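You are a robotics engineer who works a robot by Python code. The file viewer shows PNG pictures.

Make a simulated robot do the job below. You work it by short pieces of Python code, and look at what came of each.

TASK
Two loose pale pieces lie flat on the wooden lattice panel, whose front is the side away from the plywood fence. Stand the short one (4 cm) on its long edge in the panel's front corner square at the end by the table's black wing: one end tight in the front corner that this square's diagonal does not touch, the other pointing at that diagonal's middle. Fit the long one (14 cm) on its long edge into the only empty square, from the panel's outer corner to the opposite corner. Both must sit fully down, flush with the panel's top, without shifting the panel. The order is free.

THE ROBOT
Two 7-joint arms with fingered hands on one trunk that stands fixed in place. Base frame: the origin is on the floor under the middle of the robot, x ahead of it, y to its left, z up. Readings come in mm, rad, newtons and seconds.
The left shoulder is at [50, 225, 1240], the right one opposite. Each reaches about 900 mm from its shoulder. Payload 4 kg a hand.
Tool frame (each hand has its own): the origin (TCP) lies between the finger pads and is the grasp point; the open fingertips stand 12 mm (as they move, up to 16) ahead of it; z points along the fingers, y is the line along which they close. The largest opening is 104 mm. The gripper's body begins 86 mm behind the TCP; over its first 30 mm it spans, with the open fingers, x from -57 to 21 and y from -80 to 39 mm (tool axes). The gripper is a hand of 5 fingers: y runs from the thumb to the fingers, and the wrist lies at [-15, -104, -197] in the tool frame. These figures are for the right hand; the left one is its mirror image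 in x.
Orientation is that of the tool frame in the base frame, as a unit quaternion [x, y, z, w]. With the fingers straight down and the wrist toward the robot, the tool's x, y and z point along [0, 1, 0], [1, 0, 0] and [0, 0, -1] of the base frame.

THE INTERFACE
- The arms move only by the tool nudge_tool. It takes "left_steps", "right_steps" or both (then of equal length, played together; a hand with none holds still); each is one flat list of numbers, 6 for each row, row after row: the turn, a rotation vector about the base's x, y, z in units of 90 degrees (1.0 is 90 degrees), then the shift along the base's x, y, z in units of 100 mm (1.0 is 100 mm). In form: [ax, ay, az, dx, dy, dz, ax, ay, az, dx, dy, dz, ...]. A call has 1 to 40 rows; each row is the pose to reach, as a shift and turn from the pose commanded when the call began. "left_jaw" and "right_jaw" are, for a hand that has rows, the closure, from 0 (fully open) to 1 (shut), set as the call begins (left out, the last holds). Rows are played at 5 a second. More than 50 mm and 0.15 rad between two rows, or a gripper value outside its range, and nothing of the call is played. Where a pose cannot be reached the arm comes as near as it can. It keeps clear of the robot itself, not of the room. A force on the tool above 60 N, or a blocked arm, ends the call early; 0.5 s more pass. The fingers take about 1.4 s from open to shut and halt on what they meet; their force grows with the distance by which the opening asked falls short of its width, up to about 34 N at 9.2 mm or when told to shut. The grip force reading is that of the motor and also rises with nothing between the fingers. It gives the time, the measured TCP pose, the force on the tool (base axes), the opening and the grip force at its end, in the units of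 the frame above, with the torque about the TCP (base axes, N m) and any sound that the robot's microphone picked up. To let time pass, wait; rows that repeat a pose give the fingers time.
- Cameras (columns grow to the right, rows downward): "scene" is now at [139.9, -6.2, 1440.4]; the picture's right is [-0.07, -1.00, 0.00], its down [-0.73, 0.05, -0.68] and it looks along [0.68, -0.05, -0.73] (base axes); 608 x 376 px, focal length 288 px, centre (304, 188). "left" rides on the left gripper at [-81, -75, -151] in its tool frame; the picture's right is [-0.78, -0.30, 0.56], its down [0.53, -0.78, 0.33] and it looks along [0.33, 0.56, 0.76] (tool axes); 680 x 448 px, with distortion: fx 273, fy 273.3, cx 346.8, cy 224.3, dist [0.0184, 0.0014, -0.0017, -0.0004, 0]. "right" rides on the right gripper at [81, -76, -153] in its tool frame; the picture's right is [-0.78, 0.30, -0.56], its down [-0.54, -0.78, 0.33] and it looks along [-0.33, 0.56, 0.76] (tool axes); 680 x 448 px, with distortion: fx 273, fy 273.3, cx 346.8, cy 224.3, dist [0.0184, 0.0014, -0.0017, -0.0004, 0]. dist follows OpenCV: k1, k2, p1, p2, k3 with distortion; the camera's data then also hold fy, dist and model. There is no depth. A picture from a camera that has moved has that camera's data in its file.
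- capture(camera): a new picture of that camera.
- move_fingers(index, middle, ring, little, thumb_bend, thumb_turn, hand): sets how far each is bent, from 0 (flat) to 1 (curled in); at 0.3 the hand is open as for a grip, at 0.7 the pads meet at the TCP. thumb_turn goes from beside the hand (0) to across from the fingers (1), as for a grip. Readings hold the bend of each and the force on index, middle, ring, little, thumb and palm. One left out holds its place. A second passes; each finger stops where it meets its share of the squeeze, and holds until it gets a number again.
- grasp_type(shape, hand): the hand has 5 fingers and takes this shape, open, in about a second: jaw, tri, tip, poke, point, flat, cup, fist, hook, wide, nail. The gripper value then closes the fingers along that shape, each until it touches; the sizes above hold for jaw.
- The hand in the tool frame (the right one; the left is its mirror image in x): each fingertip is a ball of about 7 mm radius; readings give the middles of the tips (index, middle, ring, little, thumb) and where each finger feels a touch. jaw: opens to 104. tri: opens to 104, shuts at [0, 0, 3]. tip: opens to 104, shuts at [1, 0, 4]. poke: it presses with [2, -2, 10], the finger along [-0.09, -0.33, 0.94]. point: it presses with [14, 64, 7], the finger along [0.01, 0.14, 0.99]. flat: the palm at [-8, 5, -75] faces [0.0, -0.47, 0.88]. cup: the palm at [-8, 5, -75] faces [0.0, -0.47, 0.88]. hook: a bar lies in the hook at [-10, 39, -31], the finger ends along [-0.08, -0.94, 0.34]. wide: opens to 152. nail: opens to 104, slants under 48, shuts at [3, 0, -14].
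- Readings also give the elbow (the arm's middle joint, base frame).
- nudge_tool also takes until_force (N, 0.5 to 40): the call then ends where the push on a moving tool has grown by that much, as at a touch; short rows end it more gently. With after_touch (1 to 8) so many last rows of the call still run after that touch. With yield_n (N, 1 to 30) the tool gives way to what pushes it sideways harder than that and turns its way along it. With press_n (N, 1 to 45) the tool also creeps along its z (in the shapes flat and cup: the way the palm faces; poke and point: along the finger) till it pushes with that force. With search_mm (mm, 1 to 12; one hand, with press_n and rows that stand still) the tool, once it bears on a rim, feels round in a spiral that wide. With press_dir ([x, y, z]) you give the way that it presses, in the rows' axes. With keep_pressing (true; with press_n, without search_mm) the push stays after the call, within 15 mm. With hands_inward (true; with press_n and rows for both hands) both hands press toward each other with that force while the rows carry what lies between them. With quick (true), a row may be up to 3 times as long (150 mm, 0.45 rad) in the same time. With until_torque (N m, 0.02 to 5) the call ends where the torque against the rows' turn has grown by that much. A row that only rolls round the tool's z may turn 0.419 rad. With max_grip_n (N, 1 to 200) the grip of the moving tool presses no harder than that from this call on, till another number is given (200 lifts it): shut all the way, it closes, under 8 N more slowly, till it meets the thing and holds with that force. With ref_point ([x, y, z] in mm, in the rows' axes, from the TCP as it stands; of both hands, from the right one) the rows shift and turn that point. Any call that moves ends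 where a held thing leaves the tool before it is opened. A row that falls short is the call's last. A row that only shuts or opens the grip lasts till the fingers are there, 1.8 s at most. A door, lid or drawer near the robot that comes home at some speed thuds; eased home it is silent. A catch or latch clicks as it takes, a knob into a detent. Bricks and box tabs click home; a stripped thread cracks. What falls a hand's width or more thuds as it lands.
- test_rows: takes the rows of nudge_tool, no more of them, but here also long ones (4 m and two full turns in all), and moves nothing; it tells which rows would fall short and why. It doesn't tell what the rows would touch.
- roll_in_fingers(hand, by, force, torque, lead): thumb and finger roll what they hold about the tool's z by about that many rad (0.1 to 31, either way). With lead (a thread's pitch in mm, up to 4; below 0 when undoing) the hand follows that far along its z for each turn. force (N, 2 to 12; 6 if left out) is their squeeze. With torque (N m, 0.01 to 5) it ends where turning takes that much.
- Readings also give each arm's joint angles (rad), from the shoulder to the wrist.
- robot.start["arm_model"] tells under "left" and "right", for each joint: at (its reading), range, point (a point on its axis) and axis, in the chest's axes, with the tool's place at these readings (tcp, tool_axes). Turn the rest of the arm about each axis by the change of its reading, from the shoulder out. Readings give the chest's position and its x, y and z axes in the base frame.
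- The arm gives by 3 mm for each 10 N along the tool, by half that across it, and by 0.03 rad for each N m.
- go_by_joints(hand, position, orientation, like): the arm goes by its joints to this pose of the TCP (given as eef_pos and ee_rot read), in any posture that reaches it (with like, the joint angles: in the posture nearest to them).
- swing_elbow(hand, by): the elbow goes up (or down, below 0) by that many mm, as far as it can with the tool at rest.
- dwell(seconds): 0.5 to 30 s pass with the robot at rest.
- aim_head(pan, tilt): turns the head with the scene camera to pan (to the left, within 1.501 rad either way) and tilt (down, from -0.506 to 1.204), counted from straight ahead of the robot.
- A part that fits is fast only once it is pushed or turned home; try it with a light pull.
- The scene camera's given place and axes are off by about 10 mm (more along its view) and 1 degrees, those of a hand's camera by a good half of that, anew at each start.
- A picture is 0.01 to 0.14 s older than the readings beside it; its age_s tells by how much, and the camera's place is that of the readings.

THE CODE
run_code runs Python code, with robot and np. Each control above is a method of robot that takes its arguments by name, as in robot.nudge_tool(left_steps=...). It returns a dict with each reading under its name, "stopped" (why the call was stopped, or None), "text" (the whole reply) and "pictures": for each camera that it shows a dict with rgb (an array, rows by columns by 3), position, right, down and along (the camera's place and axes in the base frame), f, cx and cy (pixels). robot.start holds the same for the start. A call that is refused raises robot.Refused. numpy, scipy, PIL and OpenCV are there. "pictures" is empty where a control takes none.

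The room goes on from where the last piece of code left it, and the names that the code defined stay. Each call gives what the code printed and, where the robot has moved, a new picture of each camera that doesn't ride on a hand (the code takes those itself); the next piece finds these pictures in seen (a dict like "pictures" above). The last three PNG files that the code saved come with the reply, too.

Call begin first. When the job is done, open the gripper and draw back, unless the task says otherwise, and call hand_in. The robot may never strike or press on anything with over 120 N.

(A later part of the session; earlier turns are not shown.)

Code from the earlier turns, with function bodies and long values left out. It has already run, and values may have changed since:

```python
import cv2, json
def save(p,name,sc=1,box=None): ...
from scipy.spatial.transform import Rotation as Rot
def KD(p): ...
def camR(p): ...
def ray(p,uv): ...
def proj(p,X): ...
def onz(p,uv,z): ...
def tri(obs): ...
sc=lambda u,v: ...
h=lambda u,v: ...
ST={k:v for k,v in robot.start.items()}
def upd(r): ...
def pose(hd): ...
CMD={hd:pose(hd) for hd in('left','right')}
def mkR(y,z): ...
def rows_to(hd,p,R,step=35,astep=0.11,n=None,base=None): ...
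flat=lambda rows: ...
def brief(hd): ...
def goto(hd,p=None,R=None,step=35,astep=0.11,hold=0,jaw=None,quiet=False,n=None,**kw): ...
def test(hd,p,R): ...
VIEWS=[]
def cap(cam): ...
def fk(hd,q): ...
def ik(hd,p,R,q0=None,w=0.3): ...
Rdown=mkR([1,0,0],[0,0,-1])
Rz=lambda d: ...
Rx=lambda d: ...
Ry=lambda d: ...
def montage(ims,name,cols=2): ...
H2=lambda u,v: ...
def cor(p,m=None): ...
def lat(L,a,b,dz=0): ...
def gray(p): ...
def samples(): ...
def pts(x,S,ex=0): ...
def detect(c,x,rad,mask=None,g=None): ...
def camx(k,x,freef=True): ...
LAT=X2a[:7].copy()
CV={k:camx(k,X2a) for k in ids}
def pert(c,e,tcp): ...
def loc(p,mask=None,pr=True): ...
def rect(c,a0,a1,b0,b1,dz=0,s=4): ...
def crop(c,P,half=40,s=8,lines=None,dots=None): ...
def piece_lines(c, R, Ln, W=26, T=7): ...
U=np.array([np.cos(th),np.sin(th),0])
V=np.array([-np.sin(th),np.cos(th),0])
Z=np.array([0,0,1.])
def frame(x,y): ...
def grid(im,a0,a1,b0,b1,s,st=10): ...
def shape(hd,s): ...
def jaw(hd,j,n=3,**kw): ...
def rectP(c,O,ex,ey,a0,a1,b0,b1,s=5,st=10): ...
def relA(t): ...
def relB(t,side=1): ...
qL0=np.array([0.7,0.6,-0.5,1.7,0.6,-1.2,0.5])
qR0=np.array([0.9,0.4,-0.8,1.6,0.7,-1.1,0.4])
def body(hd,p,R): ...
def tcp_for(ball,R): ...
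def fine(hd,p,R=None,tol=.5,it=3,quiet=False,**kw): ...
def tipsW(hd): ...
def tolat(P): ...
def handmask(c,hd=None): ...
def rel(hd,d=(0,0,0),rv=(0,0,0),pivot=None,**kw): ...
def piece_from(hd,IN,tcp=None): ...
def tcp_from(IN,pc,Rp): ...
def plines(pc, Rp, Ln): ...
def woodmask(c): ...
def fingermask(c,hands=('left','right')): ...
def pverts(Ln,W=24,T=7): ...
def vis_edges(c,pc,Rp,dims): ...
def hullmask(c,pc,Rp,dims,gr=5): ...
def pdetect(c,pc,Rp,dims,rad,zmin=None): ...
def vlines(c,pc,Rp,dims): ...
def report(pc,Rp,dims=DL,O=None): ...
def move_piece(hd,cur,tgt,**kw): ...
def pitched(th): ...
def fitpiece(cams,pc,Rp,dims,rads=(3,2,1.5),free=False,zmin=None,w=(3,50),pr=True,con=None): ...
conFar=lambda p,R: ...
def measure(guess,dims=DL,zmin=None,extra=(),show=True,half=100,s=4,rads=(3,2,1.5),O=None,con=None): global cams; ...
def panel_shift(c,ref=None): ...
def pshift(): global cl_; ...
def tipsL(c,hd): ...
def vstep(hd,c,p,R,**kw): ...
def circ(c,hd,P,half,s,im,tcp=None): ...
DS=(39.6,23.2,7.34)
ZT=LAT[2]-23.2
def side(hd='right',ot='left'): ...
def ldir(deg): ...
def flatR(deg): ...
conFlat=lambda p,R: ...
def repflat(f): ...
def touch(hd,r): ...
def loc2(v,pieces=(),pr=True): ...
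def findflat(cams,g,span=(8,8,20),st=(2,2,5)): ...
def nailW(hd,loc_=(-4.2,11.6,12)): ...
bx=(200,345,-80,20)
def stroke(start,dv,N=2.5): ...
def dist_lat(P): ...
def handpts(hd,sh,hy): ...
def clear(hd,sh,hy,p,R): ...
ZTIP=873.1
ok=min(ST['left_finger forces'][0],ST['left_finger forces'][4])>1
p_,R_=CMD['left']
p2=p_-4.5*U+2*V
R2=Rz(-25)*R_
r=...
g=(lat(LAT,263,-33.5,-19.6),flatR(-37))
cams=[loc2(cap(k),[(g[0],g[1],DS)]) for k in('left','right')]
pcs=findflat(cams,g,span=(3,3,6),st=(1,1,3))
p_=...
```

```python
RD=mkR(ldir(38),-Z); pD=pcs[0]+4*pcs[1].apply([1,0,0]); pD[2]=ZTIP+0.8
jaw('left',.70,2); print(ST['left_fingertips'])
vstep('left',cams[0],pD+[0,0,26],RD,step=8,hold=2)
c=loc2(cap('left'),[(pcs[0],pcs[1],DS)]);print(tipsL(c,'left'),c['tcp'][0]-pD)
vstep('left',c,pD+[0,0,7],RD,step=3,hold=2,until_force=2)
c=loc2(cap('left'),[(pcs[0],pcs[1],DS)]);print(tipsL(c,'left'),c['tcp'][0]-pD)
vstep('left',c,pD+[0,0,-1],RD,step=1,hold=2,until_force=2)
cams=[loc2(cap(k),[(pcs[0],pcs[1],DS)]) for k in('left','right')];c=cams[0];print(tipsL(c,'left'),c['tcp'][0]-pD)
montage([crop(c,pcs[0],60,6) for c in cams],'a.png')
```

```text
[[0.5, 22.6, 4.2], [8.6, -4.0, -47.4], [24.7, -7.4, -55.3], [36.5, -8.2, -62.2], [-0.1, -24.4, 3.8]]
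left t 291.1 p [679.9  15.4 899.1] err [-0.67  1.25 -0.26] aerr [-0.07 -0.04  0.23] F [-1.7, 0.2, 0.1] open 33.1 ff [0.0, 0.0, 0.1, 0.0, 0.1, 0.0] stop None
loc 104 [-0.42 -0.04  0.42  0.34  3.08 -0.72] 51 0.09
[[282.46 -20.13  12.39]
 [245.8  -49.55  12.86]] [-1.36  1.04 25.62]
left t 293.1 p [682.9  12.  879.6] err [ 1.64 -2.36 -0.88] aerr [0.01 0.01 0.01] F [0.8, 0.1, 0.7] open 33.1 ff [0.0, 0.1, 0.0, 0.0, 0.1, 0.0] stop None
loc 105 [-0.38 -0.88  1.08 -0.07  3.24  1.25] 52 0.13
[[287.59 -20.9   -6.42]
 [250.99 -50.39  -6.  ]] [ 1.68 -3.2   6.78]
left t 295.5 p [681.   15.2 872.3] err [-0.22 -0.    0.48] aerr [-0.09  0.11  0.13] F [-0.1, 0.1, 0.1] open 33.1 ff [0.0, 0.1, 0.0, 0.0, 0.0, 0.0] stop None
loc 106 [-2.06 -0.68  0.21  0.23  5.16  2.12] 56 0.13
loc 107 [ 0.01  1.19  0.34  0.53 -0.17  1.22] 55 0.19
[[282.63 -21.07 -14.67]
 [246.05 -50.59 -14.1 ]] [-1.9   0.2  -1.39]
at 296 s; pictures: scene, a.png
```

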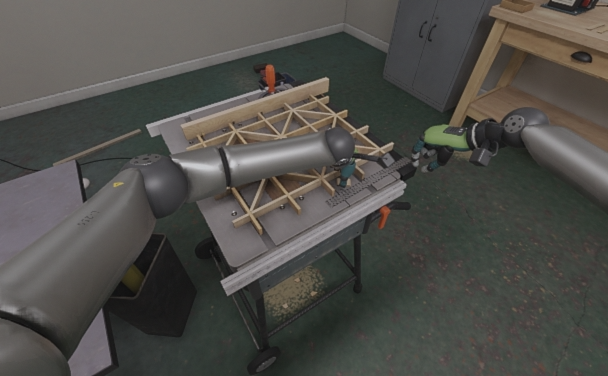

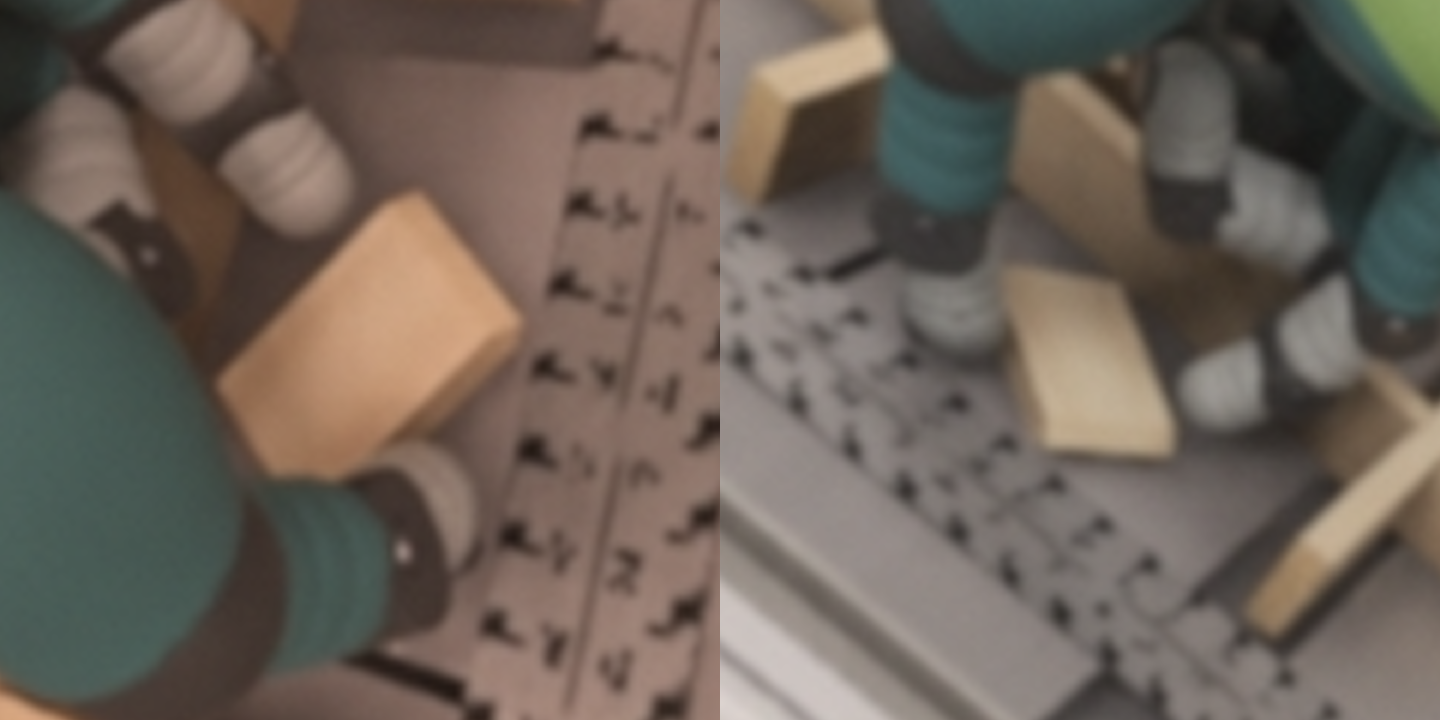

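```python
def dif(i,j,box=None,s=2):
    A=VIEWS[i]['rgb'].astype(float);B=VIEWS[j]['rgb'].astype(float);B*=A.mean()/B.mean()
    d=np.clip(128+3*(B-A),0,255).astype(np.uint8)
    if box:d=d[box[1]:box[3],box[0]:box[2]]
    return cv2.resize(d,None,fx=s,fy=s)
montage([dif(83,103,(0,0,400,330)),dif(103,107,(0,0,400,330))],'a.png')
```

```text
at 296 s; pictures: a.png
```

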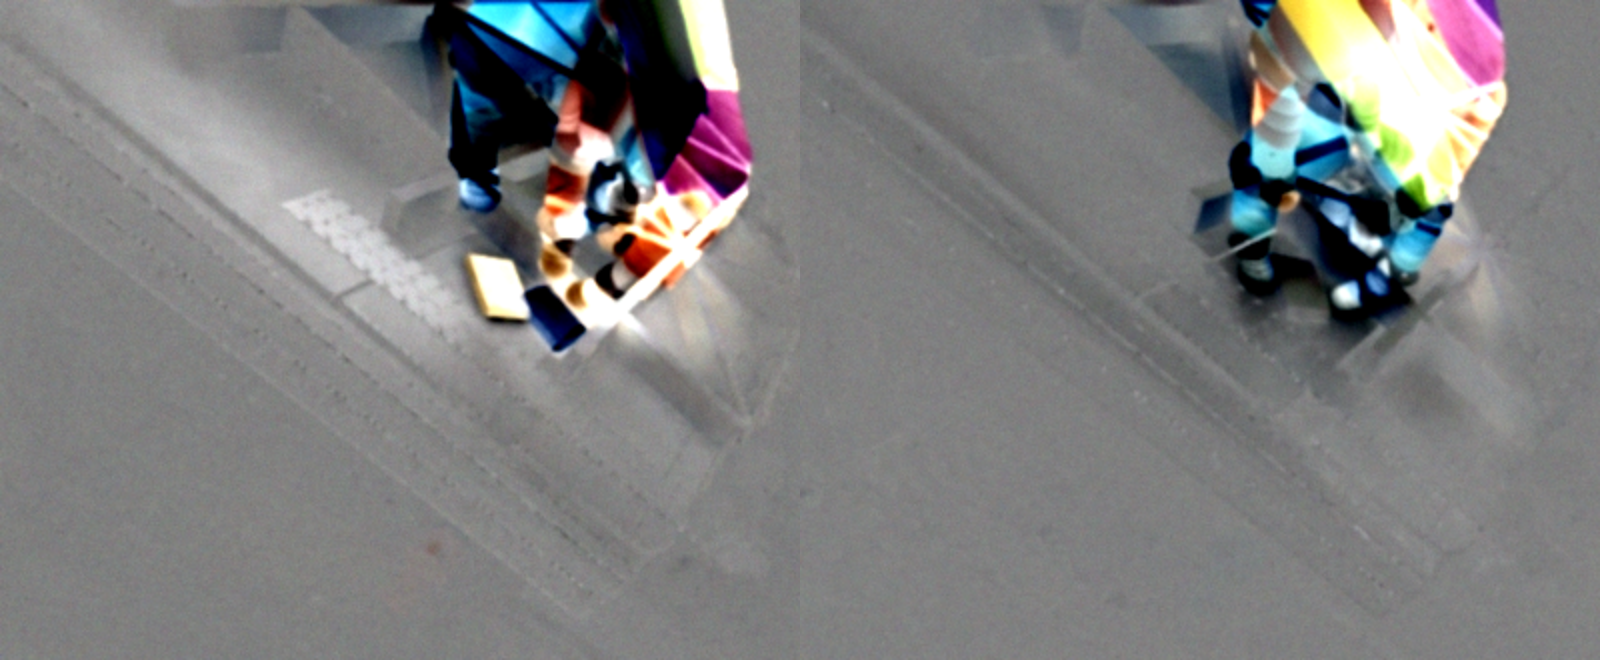

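```python
r=jaw('left',1.0,4,max_grip_n=2.5);brief('left');touch('left',r);print(tolat(tipsW('left'))[[0,4]],ST['left_fingertips'])
cams=[loc2(cap(k),[(pcs[0],pcs[1],DS)]) for k in('left','right')]
montage([crop(c,pcs[0],60,6) for c in cams],'a.png')
b2=(-150,400,-200,30)
montage([grid(rect(CV[77],*b2,-23.2,2.5),*b2,2.5,20)],'b.png',1)
```

```text
left t 296.9 p [681.   15.3 872.7] err [-0.22  0.1   0.88] aerr [-0.01  0.02  0.13] F [-0.1, 0.4, 1.0] open 21.5 ff [2.1, 0.0, 0.0, 0.0, 2.1, 0.0] stop None
[[-0.9, 12.3, 5.6], None, None, None, [1.6, -12.4, 5.7]] [0.06, 0.18, 0.44]
[[279.24 -22.46 -13.75]
 [252.23 -44.74 -13.45]] [[0.5, 17.1, 3.6], [9.3, -4.4, -51.1], [24.6, -6.2, -59.0], [35.4, -7.8, -65.6], [-0.4, -17.9, 3.2]]
loc 108 [-1.97 -0.65  0.16  0.13  5.14  1.91] 56 0.13
loc 109 [ 0.14  1.29  0.21  0.5  -0.46  1.44] 57 0.18
at 297 s; pictures: scene, a.png, b.png
```

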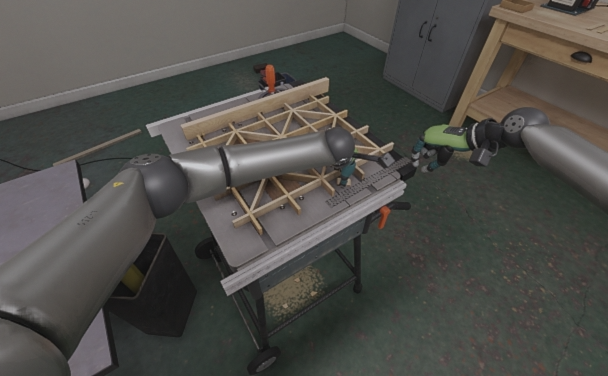

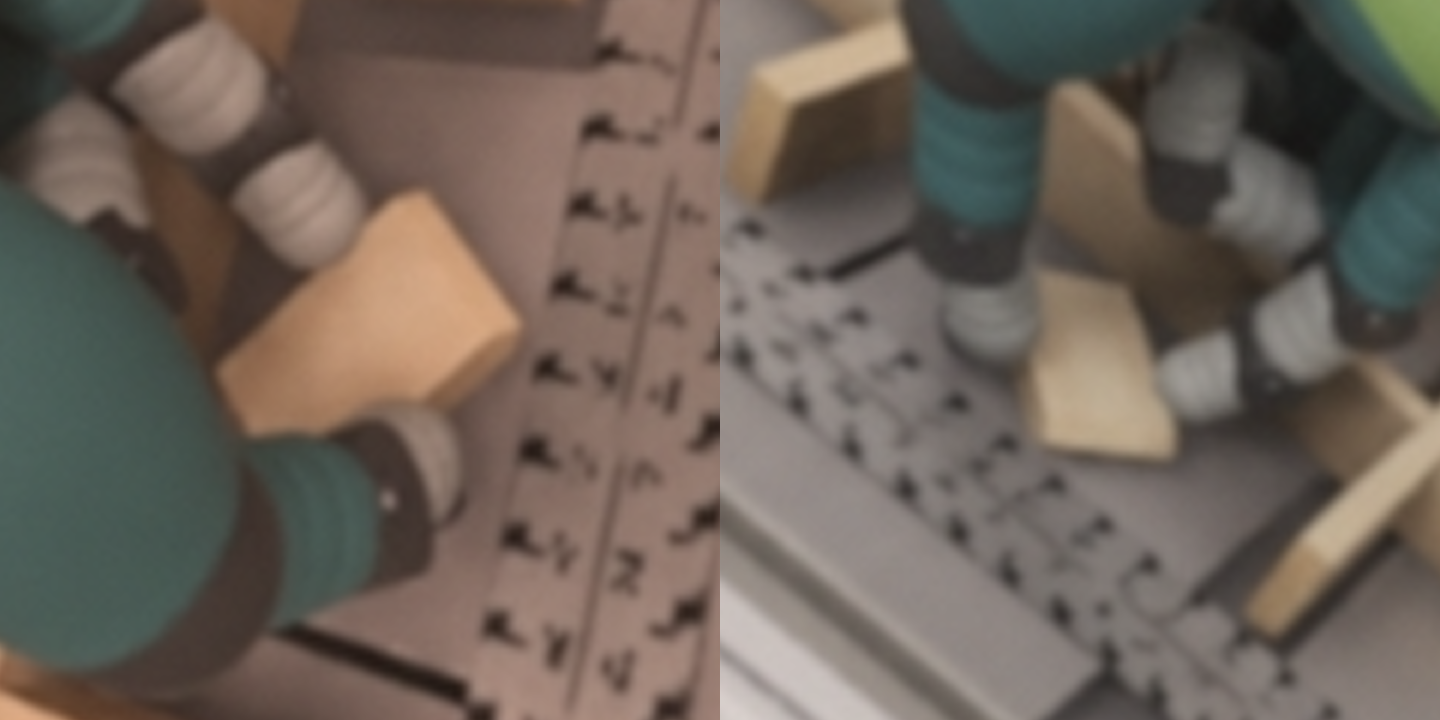

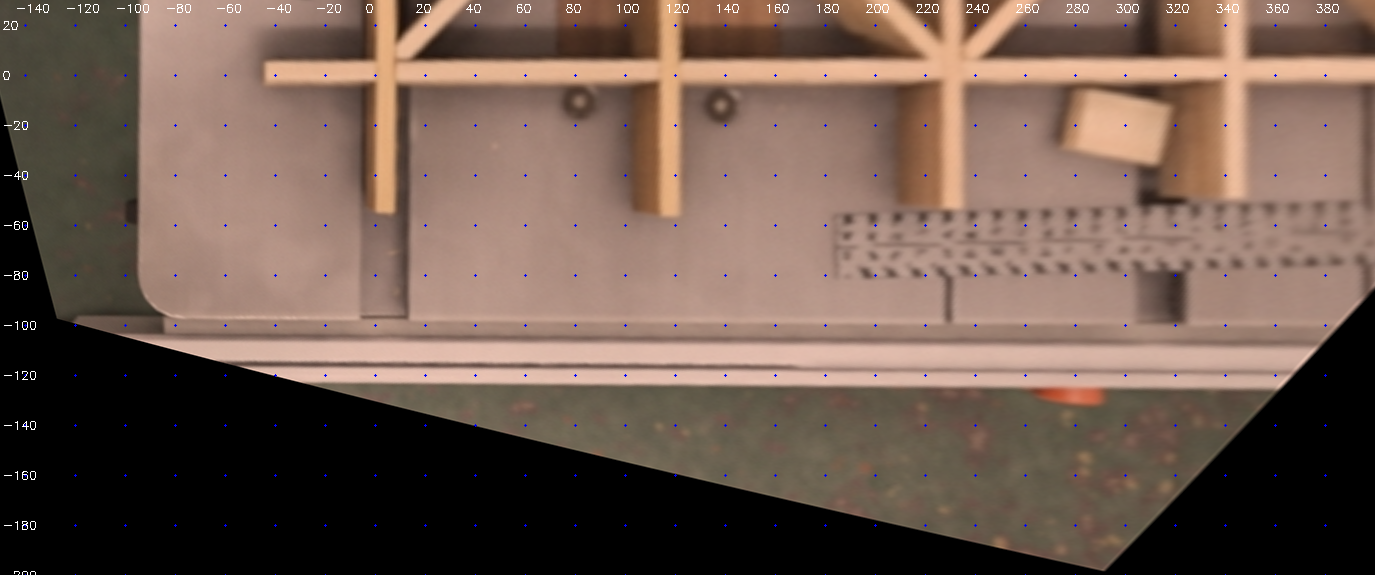

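```python
CMD['left']=pose('left')
r=rel('left',1.5*V-2*U,rv=[0,0,-35],n=8,hold=1,until_force=4);touch('left',r)
jaw('left',.69,2)
g=(lat(LAT,262,-29,-19.6),flatR(-74))
rel('left',[0,0,45],step=8,hold=1)
cams=[loc2(cap(k),[(g[0],g[1],DS)]) for k in('left','right')]
pcs=findflat(cams,g,span=(4,4,12),st=(1,1,3))
montage([crop(c,pcs[0],50,7,lines=vlines(c,*pcs,DS)) for c in cams],'a.png')
```

```text
left t 299.0 p [681.9  17.8 874.2] err [1.23 0.02 1.5 ] aerr [-0.21 -0.01 -0.18] F [-0.5, -1.0, 2.1] open 21.0 ff [2.5, 0.0, 0.0, 0.0, 2.2, 0.0] stop None
[[-0.3, 11.8, 6.1], None, None, None, [0.5, -11.5, 6.2]] None
left t 302.2 p [680.1  19.  917.1] err [-0.57  1.22 -0.6 ] aerr [-0.32 -0.06 -0.08] F [-0.3, 0.2, 0.4] open 32.4 ff [0.0, 0.0, 0.0, 0.0, 0.1, 0.0] stop None
loc 110 [-0.03 -0.48  0.85 -0.42  6.66  2.06] 38 0.1
loc 111 [ 0.78  1.75 -0.16 -0.05 -0.72  1.68] 58 0.17
fit [-0.28  1.03  0.05  0.2  -1.91 -3.2 ] [19, 24] 0.06
piece [263.07 -28.47 -19.55] yaw -77.2 n [-0. -0.  1.]
at 302 s; pictures: scene, a.png
```

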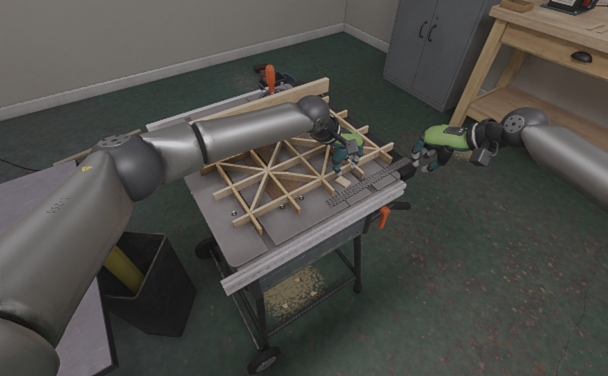

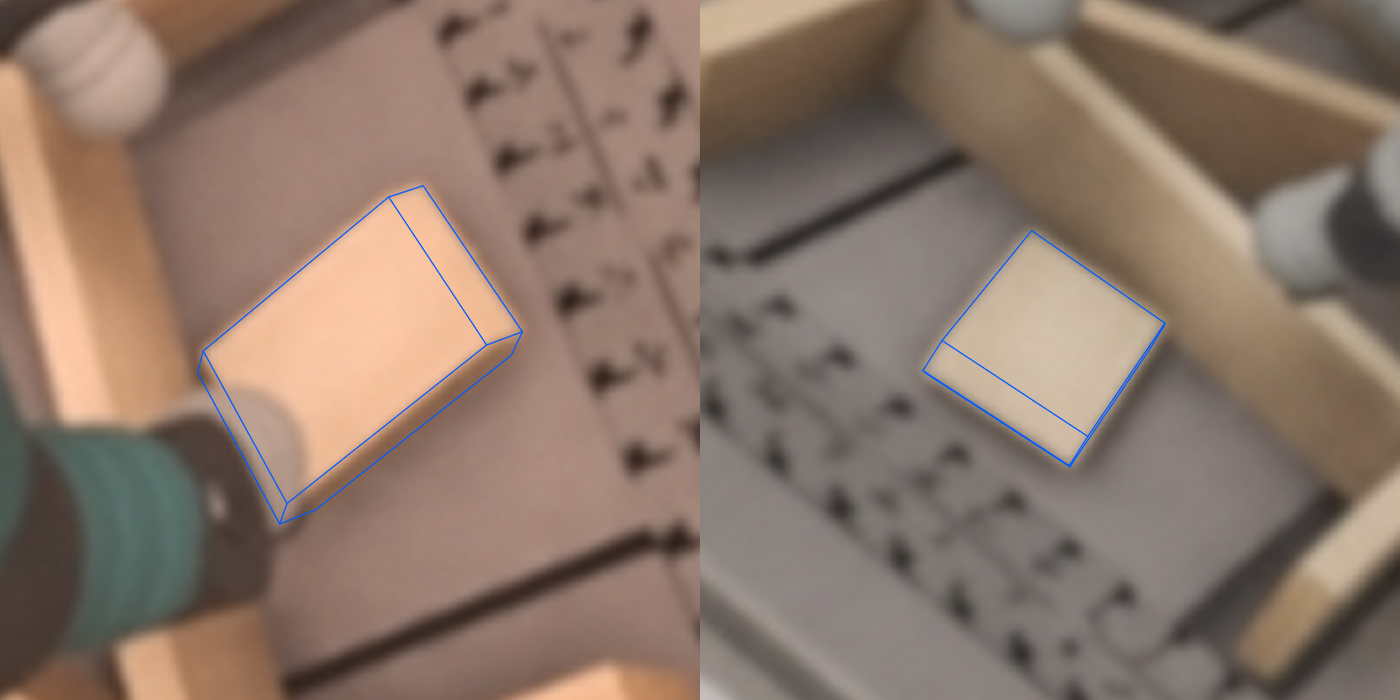

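```python
RD=mkR(pcs[1].apply([0,1,0])*[1,1,0],-Z); pD=pcs[0].copy(); pD[2]=ZTIP
print(clear('left','tip',23,pD,RD))
vstep('left',cams[0],pD+[0,0,22],RD,step=8,hold=2)
c=loc2(cap('left'),[(pcs[0],pcs[1],DS)]);print(c['tcp'][0]-pD)
vstep('left',c,pD+[0,0,3],RD,step=3,hold=2,until_force=2)
c=loc2(cap('left'),[(pcs[0],pcs[1],DS)]);print(c['tcp'][0]-pD)
r=rel('left',hold=7,press_n=3,keep_pressing=True);touch('left',r)
r=rel('left',jaw=1.0,hold=5,press_n=3,max_grip_n=2.5);touch('left',r);print(ST['left_fingertips'])
CMD['left']=pose('left')
r=rel('left',[0,0,4.5],n=1,hold=1);touch('left',r)
for i in range(3):
    r=rel('left',hold=3);touch('left',r)
    if ST['left_finger forces'][0]<.5:break
cams=[loc2(cap(k),[(pcs[0],pcs[1],DS)]) for k in('left','right')]
montage([crop(c,pcs[0],50,7) for c in cams],'a.png')
```

```text
(np.float64(10.0), array([ -0., -31., -17.]))
left t 303.3 p [681.8  21.4 894.1] err [-0.63  0.02 -0.15] aerr [ 0.18  0.12 -0.44] F [0.8, -0.7, 0.4] open 32.4 ff [0.0, 0.0, 0.0, 0.0, 0.0, 0.0] stop None
loc 112 [ 0.29 -0.74  0.29 -0.83  4.08 -1.8 ] 37 0.18
[-0.31 -0.23 21.29]
left t 305.3 p [683.7  21.1 876. ] err [ 1.59 -0.53  0.19] aerr [ 0.17 -0.17  0.26] F [0.3, -0.1, -0.2] open 32.4 ff [0.1, 0.0, 0.0, 0.0, 0.0, 0.0] stop None
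loc 113 [-0.16 -0.64 -0.94 -0.82  0.93 -1.32] 37 0.15
[ 1.14 -0.44  1.96]
left t 307.4 p [684.6  20.5 872.4] err [ 2.49 -1.13 -3.41] aerr [ 0.17 -0.17  0.26] F [0.2, 0.5, 4.0] open 32.3 ff [0.0, 0.2, 0.0, 0.1, 4.2, 0.1] stop None
[None, None, None, None, [-4.1, -26.7, 11.9]] [-0.31, -0.02, 2.11]
left t 309.0 p [684.9  20.7 872.4] err [0.3 0.2 0. ] aerr [0. 0. 0.] F [0.4, -0.9, 2.9] open 20.5 ff [5.0, 0.0, 0.0, 0.0, 2.2, 0.1] stop None
[[-2.2, 17.5, 8.9], None, None, None, [-0.2, -10.2, 5.0]] [0.37, -0.27, 2.85]
[[0.5, 17.7, 4.0], [8.2, -3.3, -51.8], [25.2, -6.0, -58.9], [35.5, -8.9, -64.9], [0.5, -16.0, 2.8]]
left t 309.7 p [683.   20.2 875.5] err [-1.9 -0.5 -1.4] aerr [0.1  0.06 0.  ] F [0.4, 0.4, 1.3] open 20.4 ff [1.4, 0.0, 0.0, 0.0, 1.3, 0.0] stop None
[[0.3, 11.3, 4.7], None, None, None, [-0.3, -11.9, 9.4]] None
left t 310.6 p [683.1  20.3 875.7] err [-1.8 -0.4 -1.2] aerr [0.1  0.06 0.  ] F [0.5, -0.2, 2.4] open 20.3 ff [1.4, 0.0, 0.1, 0.0, 1.5, 0.1] stop None
[[-1.1, 9.9, 5.2], None, None, None, [-0.2, -12.2, 8.8]] [0.41, -0.4, 1.4]
left t 311.5 p [683.1  20.3 875.7] err [-1.8 -0.4 -1.2] aerr [0.1  0.06 0.  ] F [0.8, 0.1, 1.5] open 20.3 ff [1.4, 0.0, 0.1, 0.0, 1.3, 0.1] stop None
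[[-1.3, 11.0, 5.0], None, None, None, [0.6, -11.8, 8.7]] [0.37, -0.37, 1.59]
left t 312.4 p [683.1  20.3 875.7] err [-1.8 -0.4 -1.2] aerr [0.1  0.06 0.  ] F [0.9, 0.1, 1.3] open 20.3 ff [1.4, 0.1, 0.1, 0.0, 1.4, 0.1] stop None
[[-0.2, 10.6, 5.7], None, None, None, [0.4, -11.7, 8.9]] [0.32, -0.16, 2.08]
loc 114 [ 0.16  0.65  0.85 -0.17  1.31 -2.33] 36 0.12
loc 115 [ 0.81  1.42 -0.03  0.63 -0.88  2.35] 59 0.18
at 312 s; pictures: scene, a.png
```

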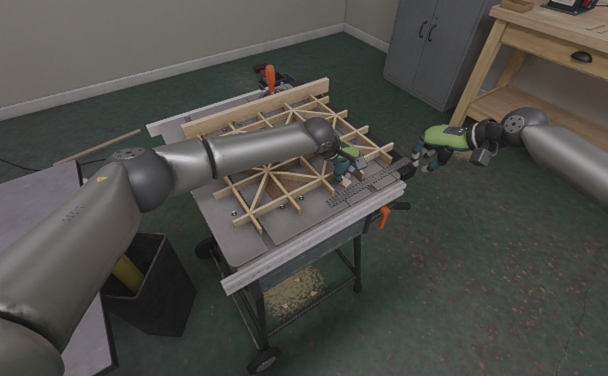

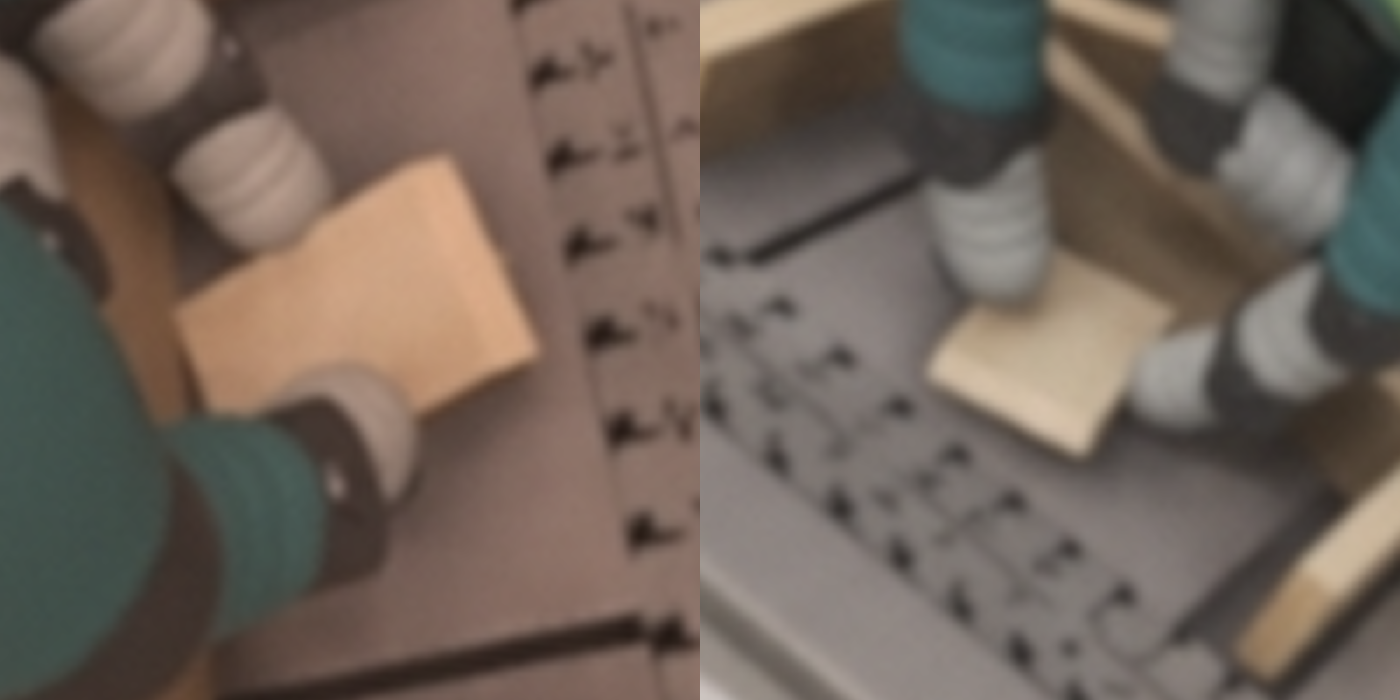

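```python
rel('left',[0,0,-2.5],n=3,hold=1,until_force=3)
jaw('left',.69,2)
brul=lambda a_:-54+(a_-230)*2.5/110
res_=[]
for hd,angs in(('right',range(5,41,5)),('left',range(-40,1,5))):
  for ang in angs:
    best=None
    Yd=ldir(ang);Xd=ldir(ang+90)
    for a_ in range(250,282,2):
      for b_ in np.arange(-34,-25,1.):
        cor_=[tolat(lat(LAT,a_,b_)+sx*16.5*Xd+sy*11.6*Yd)[0] for sx in(-1,1) for sy in(-1,1)]
        m1=min(q[1]-brul(q[0]) for q in cor_)
        if m1<1.5: continue
        for off in(-11,-9,-7):
            p=lat(LAT,a_,b_,-23.2-6.2)+off*Xd
            nl=[tolat(p+sy*(21-3)*Yd+sx*5*Xd)[0] for sx in(-1,1) for sy in(-1,1)]
            m2=min(q[1]-brul(q[0]) for q in nl)
            cl=clear(hd,'nail',21,p,mkR(Yd,-Z))
            sc_=min(cl[0],m2+2)
            if best is None or sc_>best[0]:best=(round(sc_,1),cl,a_,b_,off,round(m1,1),round(m2,1))
    print(hd,ang,best)
```

```text
left t 313.4 p [683.4  20.2 875.2] err [-1.5 -0.5  0.8] aerr [0.1  0.06 0.  ] F [-0.4, 0.2, 3.7] open 20.0 ff [1.5, 0.1, 0.0, 0.0, 4.1, 0.0] stop None
right 5 (np.float64(-3.5), (np.float64(-3.5), array([  3.,  48., -33.])), 264, np.float64(-34.0), -7, np.float64(2.0), np.float64(6.1))
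right 10 (np.float64(-2.9), (np.float64(-2.9), array([  1., -43., -26.])), 262, np.float64(-33.0), -11, np.float64(2.2), np.float64(1.7))
right 15 (np.float64(-2.0), (np.float64(-2.0), array([  3.,  48., -33.])), 262, np.float64(-32.0), -9, np.float64(2.5), np.float64(3.4))
right 20 (np.float64(-0.4), (np.float64(-0.4), array([  1., -43., -32.])), 260, np.float64(-32.0), -11, np.float64(2.0), np.float64(0.4))
right 25 (np.float64(1.5), (np.float64(1.6), array([  1., -43., -32.])), 258, np.float64(-32.0), -11, np.float64(1.6), np.float64(-0.5))
right 30 (np.float64(2.6), (np.float64(2.6), array([  1., -43., -32.])), 256, np.float64(-30.0), -11, np.float64(3.4), np.float64(0.7))
right 35 (np.float64(-0.1), (np.float64(-0.1), array([  3.,  48., -33.])), 250, np.float64(-31.0), -11, np.float64(2.4), np.float64(-0.8))
right 40 (np.float64(-3.1), (np.float64(-3.1), array([  3.,  48., -33.])), 250, np.float64(-31.0), -11, np.float64(2.4), np.float64(-1.2))
left -40 (np.float64(0.3), (np.float64(0.5), array([ -1., -43., -32.])), 266, np.float64(-31.0), -11, np.float64(2.1), np.float64(-1.7))
left -35 (np.float64(2.2), (np.float64(2.4), array([ -1., -43., -32.])), 268, np.float64(-31.0), -9, np.float64(2.0), np.float64(0.2))
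left -30 (np.float64(2.2), (np.float64(2.2), array([ -1., -43., -32.])), 268, np.float64(-31.0), -7, np.float64(2.0), np.float64(2.5))
left -25 (np.float64(1.8), (np.float64(1.8), array([ 27.,  31., -34.])), 270, np.float64(-31.0), -9, np.float64(2.2), np.float64(1.6))
left -20 (np.float64(1.6), (np.float64(1.6), array([ -1., -43., -32.])), 270, np.float64(-31.0), -9, np.float64(2.5), np.float64(2.5))
left -15 (np.float64(1.0), (np.float64(1.0), array([ -2.,  46., -29.])), 272, np.float64(-32.0), -11, np.float64(1.9), np.float64(0.6))
left -10 (np.float64(-0.8), (np.float64(-0.8), array([ -1., -43., -32.])), 268, np.float64(-33.0), -11, np.float64(1.7), np.float64(0.9))
left -5 (np.float64(-2.5), (np.float64(-2.5), array([ -3.,  48., -33.])), 266, np.float64(-34.0), -11, np.float64(1.5), np.float64(1.3))
left 0 (np.float64(-3.4), (np.float64(-3.4), array([ -3.,  48., -33.])), 264, np.float64(-34.0), -11, np.float64(2.5), np.float64(2.8))
at 315 s; pictures: scene
```

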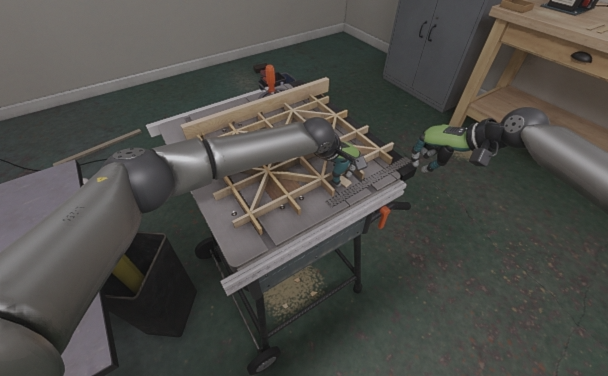

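```python
CMD['left']=pose('left')
rel('left',[0,0,42],step=8,hold=1)
cams=[loc2(cap(k),[(pcs[0],pcs[1],DS)]) for k in('left','right')]
pcs=findflat(cams,pcs,span=(3,3,9),st=(1,1,3))
def shift_flat(pcs,cams,tgt,yaw):
    Y=pcs[1].apply([0,1,0])*[1,1,0];RD=mkR(Y,-Z); pD=pcs[0].copy(); pD[2]=ZTIP+.8
    x=pcs[1].apply([1,0,0]);dy=yaw-np.degrees(np.arctan2(x@V,x@U))
    vstep('left',cams[0],pD+[0,0,20],RD,step=8,hold=2)
    c=loc2(cap('left'),[(pcs[0],pcs[1],DS)])
    vstep('left',c,pD,RD,step=3,hold=2,until_force=2)
    r=jaw('left',1.0,4,max_grip_n=2.5);touch('left',r)
    c=loc2(cap('left'),[(pcs[0],pcs[1],DS)]);e=c['tcp'][0]-pD;print(e)
    d=tgt-pcs[0]-(e@Y)*Y;d[2]=0
    CMD['left']=pose('left');r=rel('left',d,rv=[0,0,dy],n=6,hold=1,until_force=4);touch('left',r)
    jaw('left',.72,2)
    rel('left',[0,0,45],step=8,hold=1)
tg=lat(LAT,256,-30.3,-19.6)
shift_flat(pcs,cams,tg,-60)
cams=[loc2(cap(k),[(tg,flatR(-60),DS)]) for k in('left','right')]
pcs=findflat(cams,(tg,flatR(-60)),span=(3,3,9),st=(1,1,3))
montage([crop(c,pcs[0],50,7,lines=vlines(c,*pcs,DS)) for c in cams],'a.png')
```

```text
left t 316.6 p [685.   21.6 915.6] err [ 1.6  1.3 -1.4] aerr [-0.  0.  0.] F [-0.4, 0.3, 0.5] open 33.7 ff [0.0, 0.0, 0.1, 0.0, 0.0, 0.0] stop None
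loc 116 [-0.45  0.77  1.05  0.27  3.8   0.64] 45 0.1
loc 117 [ 0.73  1.65 -0.1   0.04 -0.88  1.76] 60 0.17
fit [-0.45  0.48 -0.01  0.53 -0.06 24.43] [21, 24] 0.06
piece [265.41 -28.46 -19.56] yaw -78.8 n [-0. -0.  1.]
left t 317.7 p [684.4  16.5 893.1] err [-0.11 -1.97  0.25] aerr [-0.07 -0.09  0.2 ] F [0.3, -0.4, -0.2] open 33.7 ff [0.0, 0.0, 0.0, 0.0, 0.0, 0.0] stop None
loc 118 [-0.06  1.02  0.08 -0.05  0.75 -2.24] 29 0.14
left t 319.7 p [682.6  18.6 873.1] err [-1.51  0.38 -0.72] aerr [0.15 0.25 0.04] F [0.1, -0.5, 0.1] open 33.7 ff [0.0, 0.1, 0.0, 0.0, 0.0, 0.0] stop None
[[-0.7, 9.1, 8.1], None, None, None, [-0.4, -14.5, 8.4]] [0.23, 0.06, 1.04]
loc 119 [ 0.78 -0.69 -0.25 -0.32  2.94 -0.89] 32 0.12
[-0.38 -1.53  1.85]
left t 323.4 p [675.2  24.5 875.2] err [ 0.67  0.38 -0.8 ] aerr [-0.4  -0.2  -0.26] F [1.5, -1.6, 5.6] open 12.8 ff [5.9, 0.0, 0.0, 0.0, 1.2, 0.0] stop None
[[0.6, 10.0, 9.1], None, None, None, [0.6, -12.6, 9.6]] None
left t 326.8 p [674.5  26.1 918.8] err [-0.03  1.98 -2.2 ] aerr [-0.4  -0.2  -0.26] F [0.9, 0.3, -0.2] open 28.8 ff [0.1, 0.0, 0.0, 0.1, 0.1, 0.0] stop None
loc 120 [ 0.09  0.24 -0.07 -0.7   4.08 -1.83] 53 0.1
loc 121 [ 1.02  1.82 -0.09 -0.36 -1.08  2.23] 63 0.16
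fit [-0.37  0.94  0.07  1.29 -2.16 18.07] [22, 28] 0.07
piece [253.08 -31.9  -19.53] yaw -65.0 n [-0. -0.  1.]
at 327 s; pictures: scene, a.png
```

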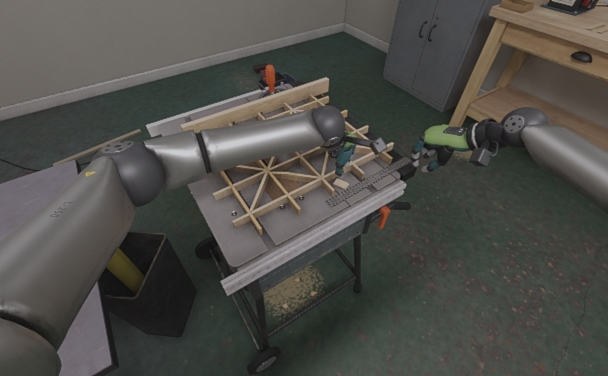

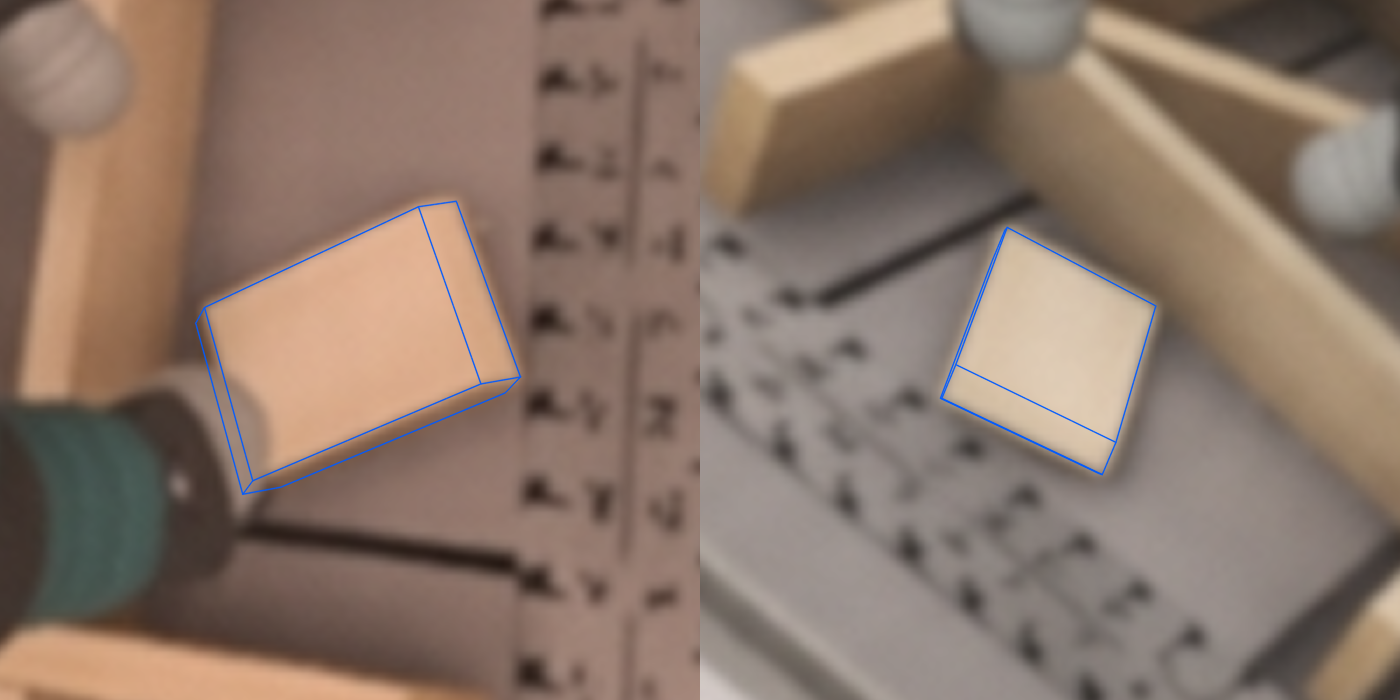

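```python
for ang in(25,28,31):
    for off in(-7,-9,-11):
        Yd=ldir(ang);Xd=ldir(115)
        p=pcs[0]+off*Xd;p[2]=ZT-6.2
        nl=[tolat(p+sy*18*Yd+(2+sx*5)*ldir(ang+90))[0] for sx in(-1,1) for sy in(-1,1)]
        print(ang,off,clear('right','nail',21,p,mkR(Yd,-Z)),round(min(q[1]-brul(q[0]) for q in nl),1))
def relB2(t): t=np.radians(t); return mkR([0,0,-1],[-np.sin(t),-np.cos(t),0])
PA=handpts('right','nail',16.5)
for t in(30,38,45,52):
    for bx_ in(17,20):
        Rb=relB2(t);PB=handpts('left','tip',16);q=tcp_for([bx_,2,-9],Rb)+Rb.apply(PB[:,:3])
        D=np.linalg.norm(q[:,None]-PA[None,:,:3],axis=2)-PB[:,3:4]-PA[None,:,3];i,j=np.unravel_index(D.argmin(),D.shape)
        print(t,bx_,round(D.min(),1),PB[i,:3].round(),PA[j,:3].round())
HP2=lat(LAT,150,-25,0);HP2[2]=975;print(HP2)
out=[]
for Ra in Rot.random(9000,random_state=2):
    Rb=Ra*relB2(42)
    bA=body('right',HP2,Ra);bB=body('left',HP2,Rb)
    if bA[1,1]>HP2[1]-60 or bB[1,1]<HP2[1]+60 or min(bA[:,2].min(),bB[:,2].min())<945: continue
    qa,ea,ma=ik('right',HP2,Ra,qR0);qb,eb,mb=ik('left',HP2,Rb,qL0)
    if ea<1 and eb<1: out.append((min(ma,mb),Ra,qa,qb,bA,bB))
out.sort(key=lambda o:-o[0]);print(len(out))
for o in out[:8]: print(round(o[0],2),o[1].as_matrix().T.round(2).tolist(),o[2],o[3],o[4][:2,2].round(),o[5][:2,2].round())
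```

```text
25 -7 (np.float64(-5.1), array([  1., -43., -26.])) 5.2
25 -9 (np.float64(-3.2), array([  1., -43., -26.])) 3.3
25 -11 (np.float64(-1.2), array([  1., -43., -26.])) 1.5
28 -7 (np.float64(-2.9), array([  1., -43., -26.])) 4.4
28 -9 (np.float64(-0.9), array([  1., -43., -26.])) 2.6
28 -11 (np.float64(1.1), array([  1., -43., -26.])) 0.7
31 -7 (np.float64(-0.7), array([  1., -43., -26.])) 3.6
31 -9 (np.float64(1.3), array([  1., -43., -26.])) 1.8
31 -11 (np.float64(3.3), array([  1., -43., -32.])) -0.0
30 17 -6.6 [ 27.  31. -34.] [  3.  48. -40.]
30 20 -3.6 [ 27.  31. -34.] [  3.  48. -40.]
38 17 -0.1 [ 27.  31. -34.] [  3.  48. -40.]
38 20 2.9 [ 27.  31. -34.] [  3.  48. -40.]
45 17 5.5 [ 27.  31. -34.] [  3.  48. -40.]
45 20 8.5 [ 27.  31. -34.] [  3.  48. -40.]
52 17 9.7 [-0. 16.  4.] [  2.  16. -14.]
52 20 11.7 [-0. 16.  4.] [  2.  16. -14.]
[605.54 103.89 975.  ]
159
0.46 [[-0.87, 0.48, -0.12], [0.13, 0.44, 0.89], [0.48, 0.75, -0.45]] [ 0.83  0.41 -1.24  1.39  0.39  0.34  0.41] [ 0.58  0.23 -0.06  1.33  1.59 -1.54 -2.  ] [966. 972.] [ 975. 1053.]
0.46 [[-0.88, 0.41, 0.22], [0.43, 0.55, 0.72], [0.17, 0.73, -0.66]] [ 0.55  0.08 -0.47  1.39  1.44 -0.79 -0.82] [ 0.61  0.2  -0.02  1.25  1.6  -1.55 -1.6 ] [1040. 1027.] [1004. 1046.]
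0.46 [[-0.82, 0.44, 0.36], [0.54, 0.8, 0.26], [-0.18, 0.41, -0.89]] [ 0.89  0.1  -0.69  1.22  1.25 -1.13 -0.3 ] [ 0.56  0.06  0.22  1.11  1.7  -1.55 -1.38] [1122. 1119.] [981. 966.]
0.45 [[-0.73, 0.42, 0.54], [0.61, 0.76, 0.24], [-0.31, 0.5, -0.8]] [ 0.87  0.05 -0.59  1.11  1.32 -1.2  -0.29] [ 0.58  0.12  0.13  1.15  1.65 -1.51 -1.16] [1124. 1101.] [1016.  994.]
0.45 [[-0.96, 0.22, 0.19], [0.29, 0.76, 0.59], [-0.02, 0.62, -0.79]] [ 0.74  0.05 -0.48  1.2   1.45 -1.1  -0.88] [ 0.43  0.14  0.09  1.41  1.61 -1.33 -1.54] [1067. 1066.] [ 981. 1008.]
0.45 [[-0.85, 0.42, 0.32], [0.51, 0.82, 0.26], [-0.15, 0.38, -0.91]] [ 0.9   0.1  -0.7   1.22  1.24 -1.14 -0.34] [ 0.54  0.05  0.24  1.13  1.71 -1.54 -1.42] [1120. 1123.] [973. 959.]
0.45 [[-0.74, 0.46, 0.49], [0.59, 0.79, 0.15], [-0.32, 0.4, -0.86]] [ 0.94  0.04 -0.65  1.09  1.27 -1.24 -0.24] [ 0.56  0.07  0.21  1.1   1.69 -1.53 -1.21] [1135. 1122.] [998. 967.]
0.44 [[-0.88, 0.4, 0.24], [0.46, 0.82, 0.33], [-0.06, 0.4, -0.91]] [ 0.87  0.13 -0.72  1.28  1.24 -1.07 -0.4 ] [ 0.53  0.04  0.25  1.14  1.71 -1.55 -1.52] [1109. 1118.] [964. 960.]
at 327 s; pictures: none, as the robot has not moved
```

```python
RA2=mkR([.5,.75,.42],[-.15,.56,-.82]); TB=48
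HP2=lat(LAT,155,-25,0);HP2[2]=940   # TCP of right hand
RB2=RA2*relB2(TB); pB2=tcp_for(HP2+RA2.apply([19,2,-9]),RB2)
qa,ea,ma=ik('right',HP2,RA2,qR0);qb,eb,mb=ik('left',pB2,RB2,qL0);print(qa,ea,ma,fk('right',qa)[2][3]);print(qb,eb,mb,fk('left',qb)[2][3])
print(body('right',HP2,RA2).round(),body('left',pB2,RB2).round())
CMD['left']=pose('left');CMD['right']=pose('right')
goto('left',[600,200,1010],Rz(-40)*Rdown,jaw=.82,quiet=True)
pre=pB2-70*RB2.apply([0,0,1])
print(test('left',pre,RB2)[:50])
```

```text
[ 0.76  0.06 -0.55  1.14  1.37 -1.07 -0.61] 0.001504761219297832 0.46184435155650694 [ 304.59 -235.17  999.36]
[ 0.43  0.13  0.12  1.36  1.63 -1.38 -1.4 ] 0.0017744637169557229 0.5279883972240389 [211.57 272.08 932.49]
[[ 525.  -14. 1065.]
 [ 599.  -93. 1051.]
 [ 631.   23. 1005.]] [[ 461.  239.  980.]
 [ 534.  319.  987.]
 [ 580.  200. 1000.]]
every row is in reach
left fingertips at the last
at 329 s; pictures: scene
```

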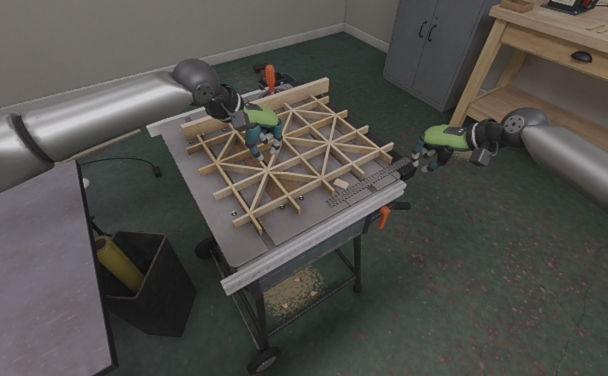

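```python
goto('left',pre,RB2,step=25,astep=.09,hold=1);print(ST['left_elbow'])
goto('right',[650,-40,1000],Rz(20)*Rdown,quiet=True); shape('right','nail'); jaw('right',.8,3)
goto('right',HP2,RA2,step=20,hold=2);print(ST['right_fingertips'],ST['right_elbow'])
for d in(25,0):
    r=goto('left',pB2-d*RB2.apply([0,0,1]),RB2,step=6,hold=1,until_force=4); print(ST['right_finger forces'])
    if r['stopped']:break
a=cap('left');b=cap('right')
pcx=HP2+RA2.apply([11,0,-9.5]);Rpx=RA2*Rot.from_euler('y',180,degrees=True)
montage([crop(cor(v),pcx,90,4,lines=vlines(cor(v),pcx,Rpx,DS)) for v in(a,b)],'a.png')
```

```text
left t 331.9 p [572.1 159.9 998.5] err [-1.32  0.35  0.52] aerr [ 0.07 -0.29  0.15] F [-0.2, -0.6, 0.5] open 18.9 ff [0.1, 0.1, 0.0, 0.0, 0.1, 0.0] stop None
[196.6, 466.8, 1030.5]
right t 339.6 p [608.5 101.6 938.5] err [-0.54  1.27 -1.5 ] aerr [ 0.26  0.28 -0.21] F [0.2, 1.0, 0.5] open 20.5 ff [0.0, 0.0, 0.0, 0.0, 0.0, 0.0] stop None
[[3.0, 18.4, -13.2], [-9.1, -3.3, -46.7], [-25.1, -7.2, -55.3], [-36.2, -8.2, -61.6], [2.7, -18.8, -14.3]] [348.2, -306.4, 1066.1]
left t 341.9 p [586.7 124.9 971.1] err [-0.05 -0.33 -1.01] aerr [ 0.07 -0.29  0.15] F [0.3, 0.2, 0.3] open 18.9 ff [0.0, 0.1, 0.0, 0.1, 0.0, 0.0] stop None
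[0.1, 0.0, 0.0, 0.1, 0.0, 0.0]
left t 343.4 p [593.2 104.9 957.4] err [-0.95 -1.27 -0.33] aerr [ 0.17 -0.28  0.16] F [-0.2, 0.0, -0.1] open 18.9 ff [0.1, 0.0, 0.0, 0.0, 0.1, 0.0] stop None
[0.0, 0.0, 0.0, 0.1, 0.1, 0.1]
at 343 s; pictures: scene, a.png
```

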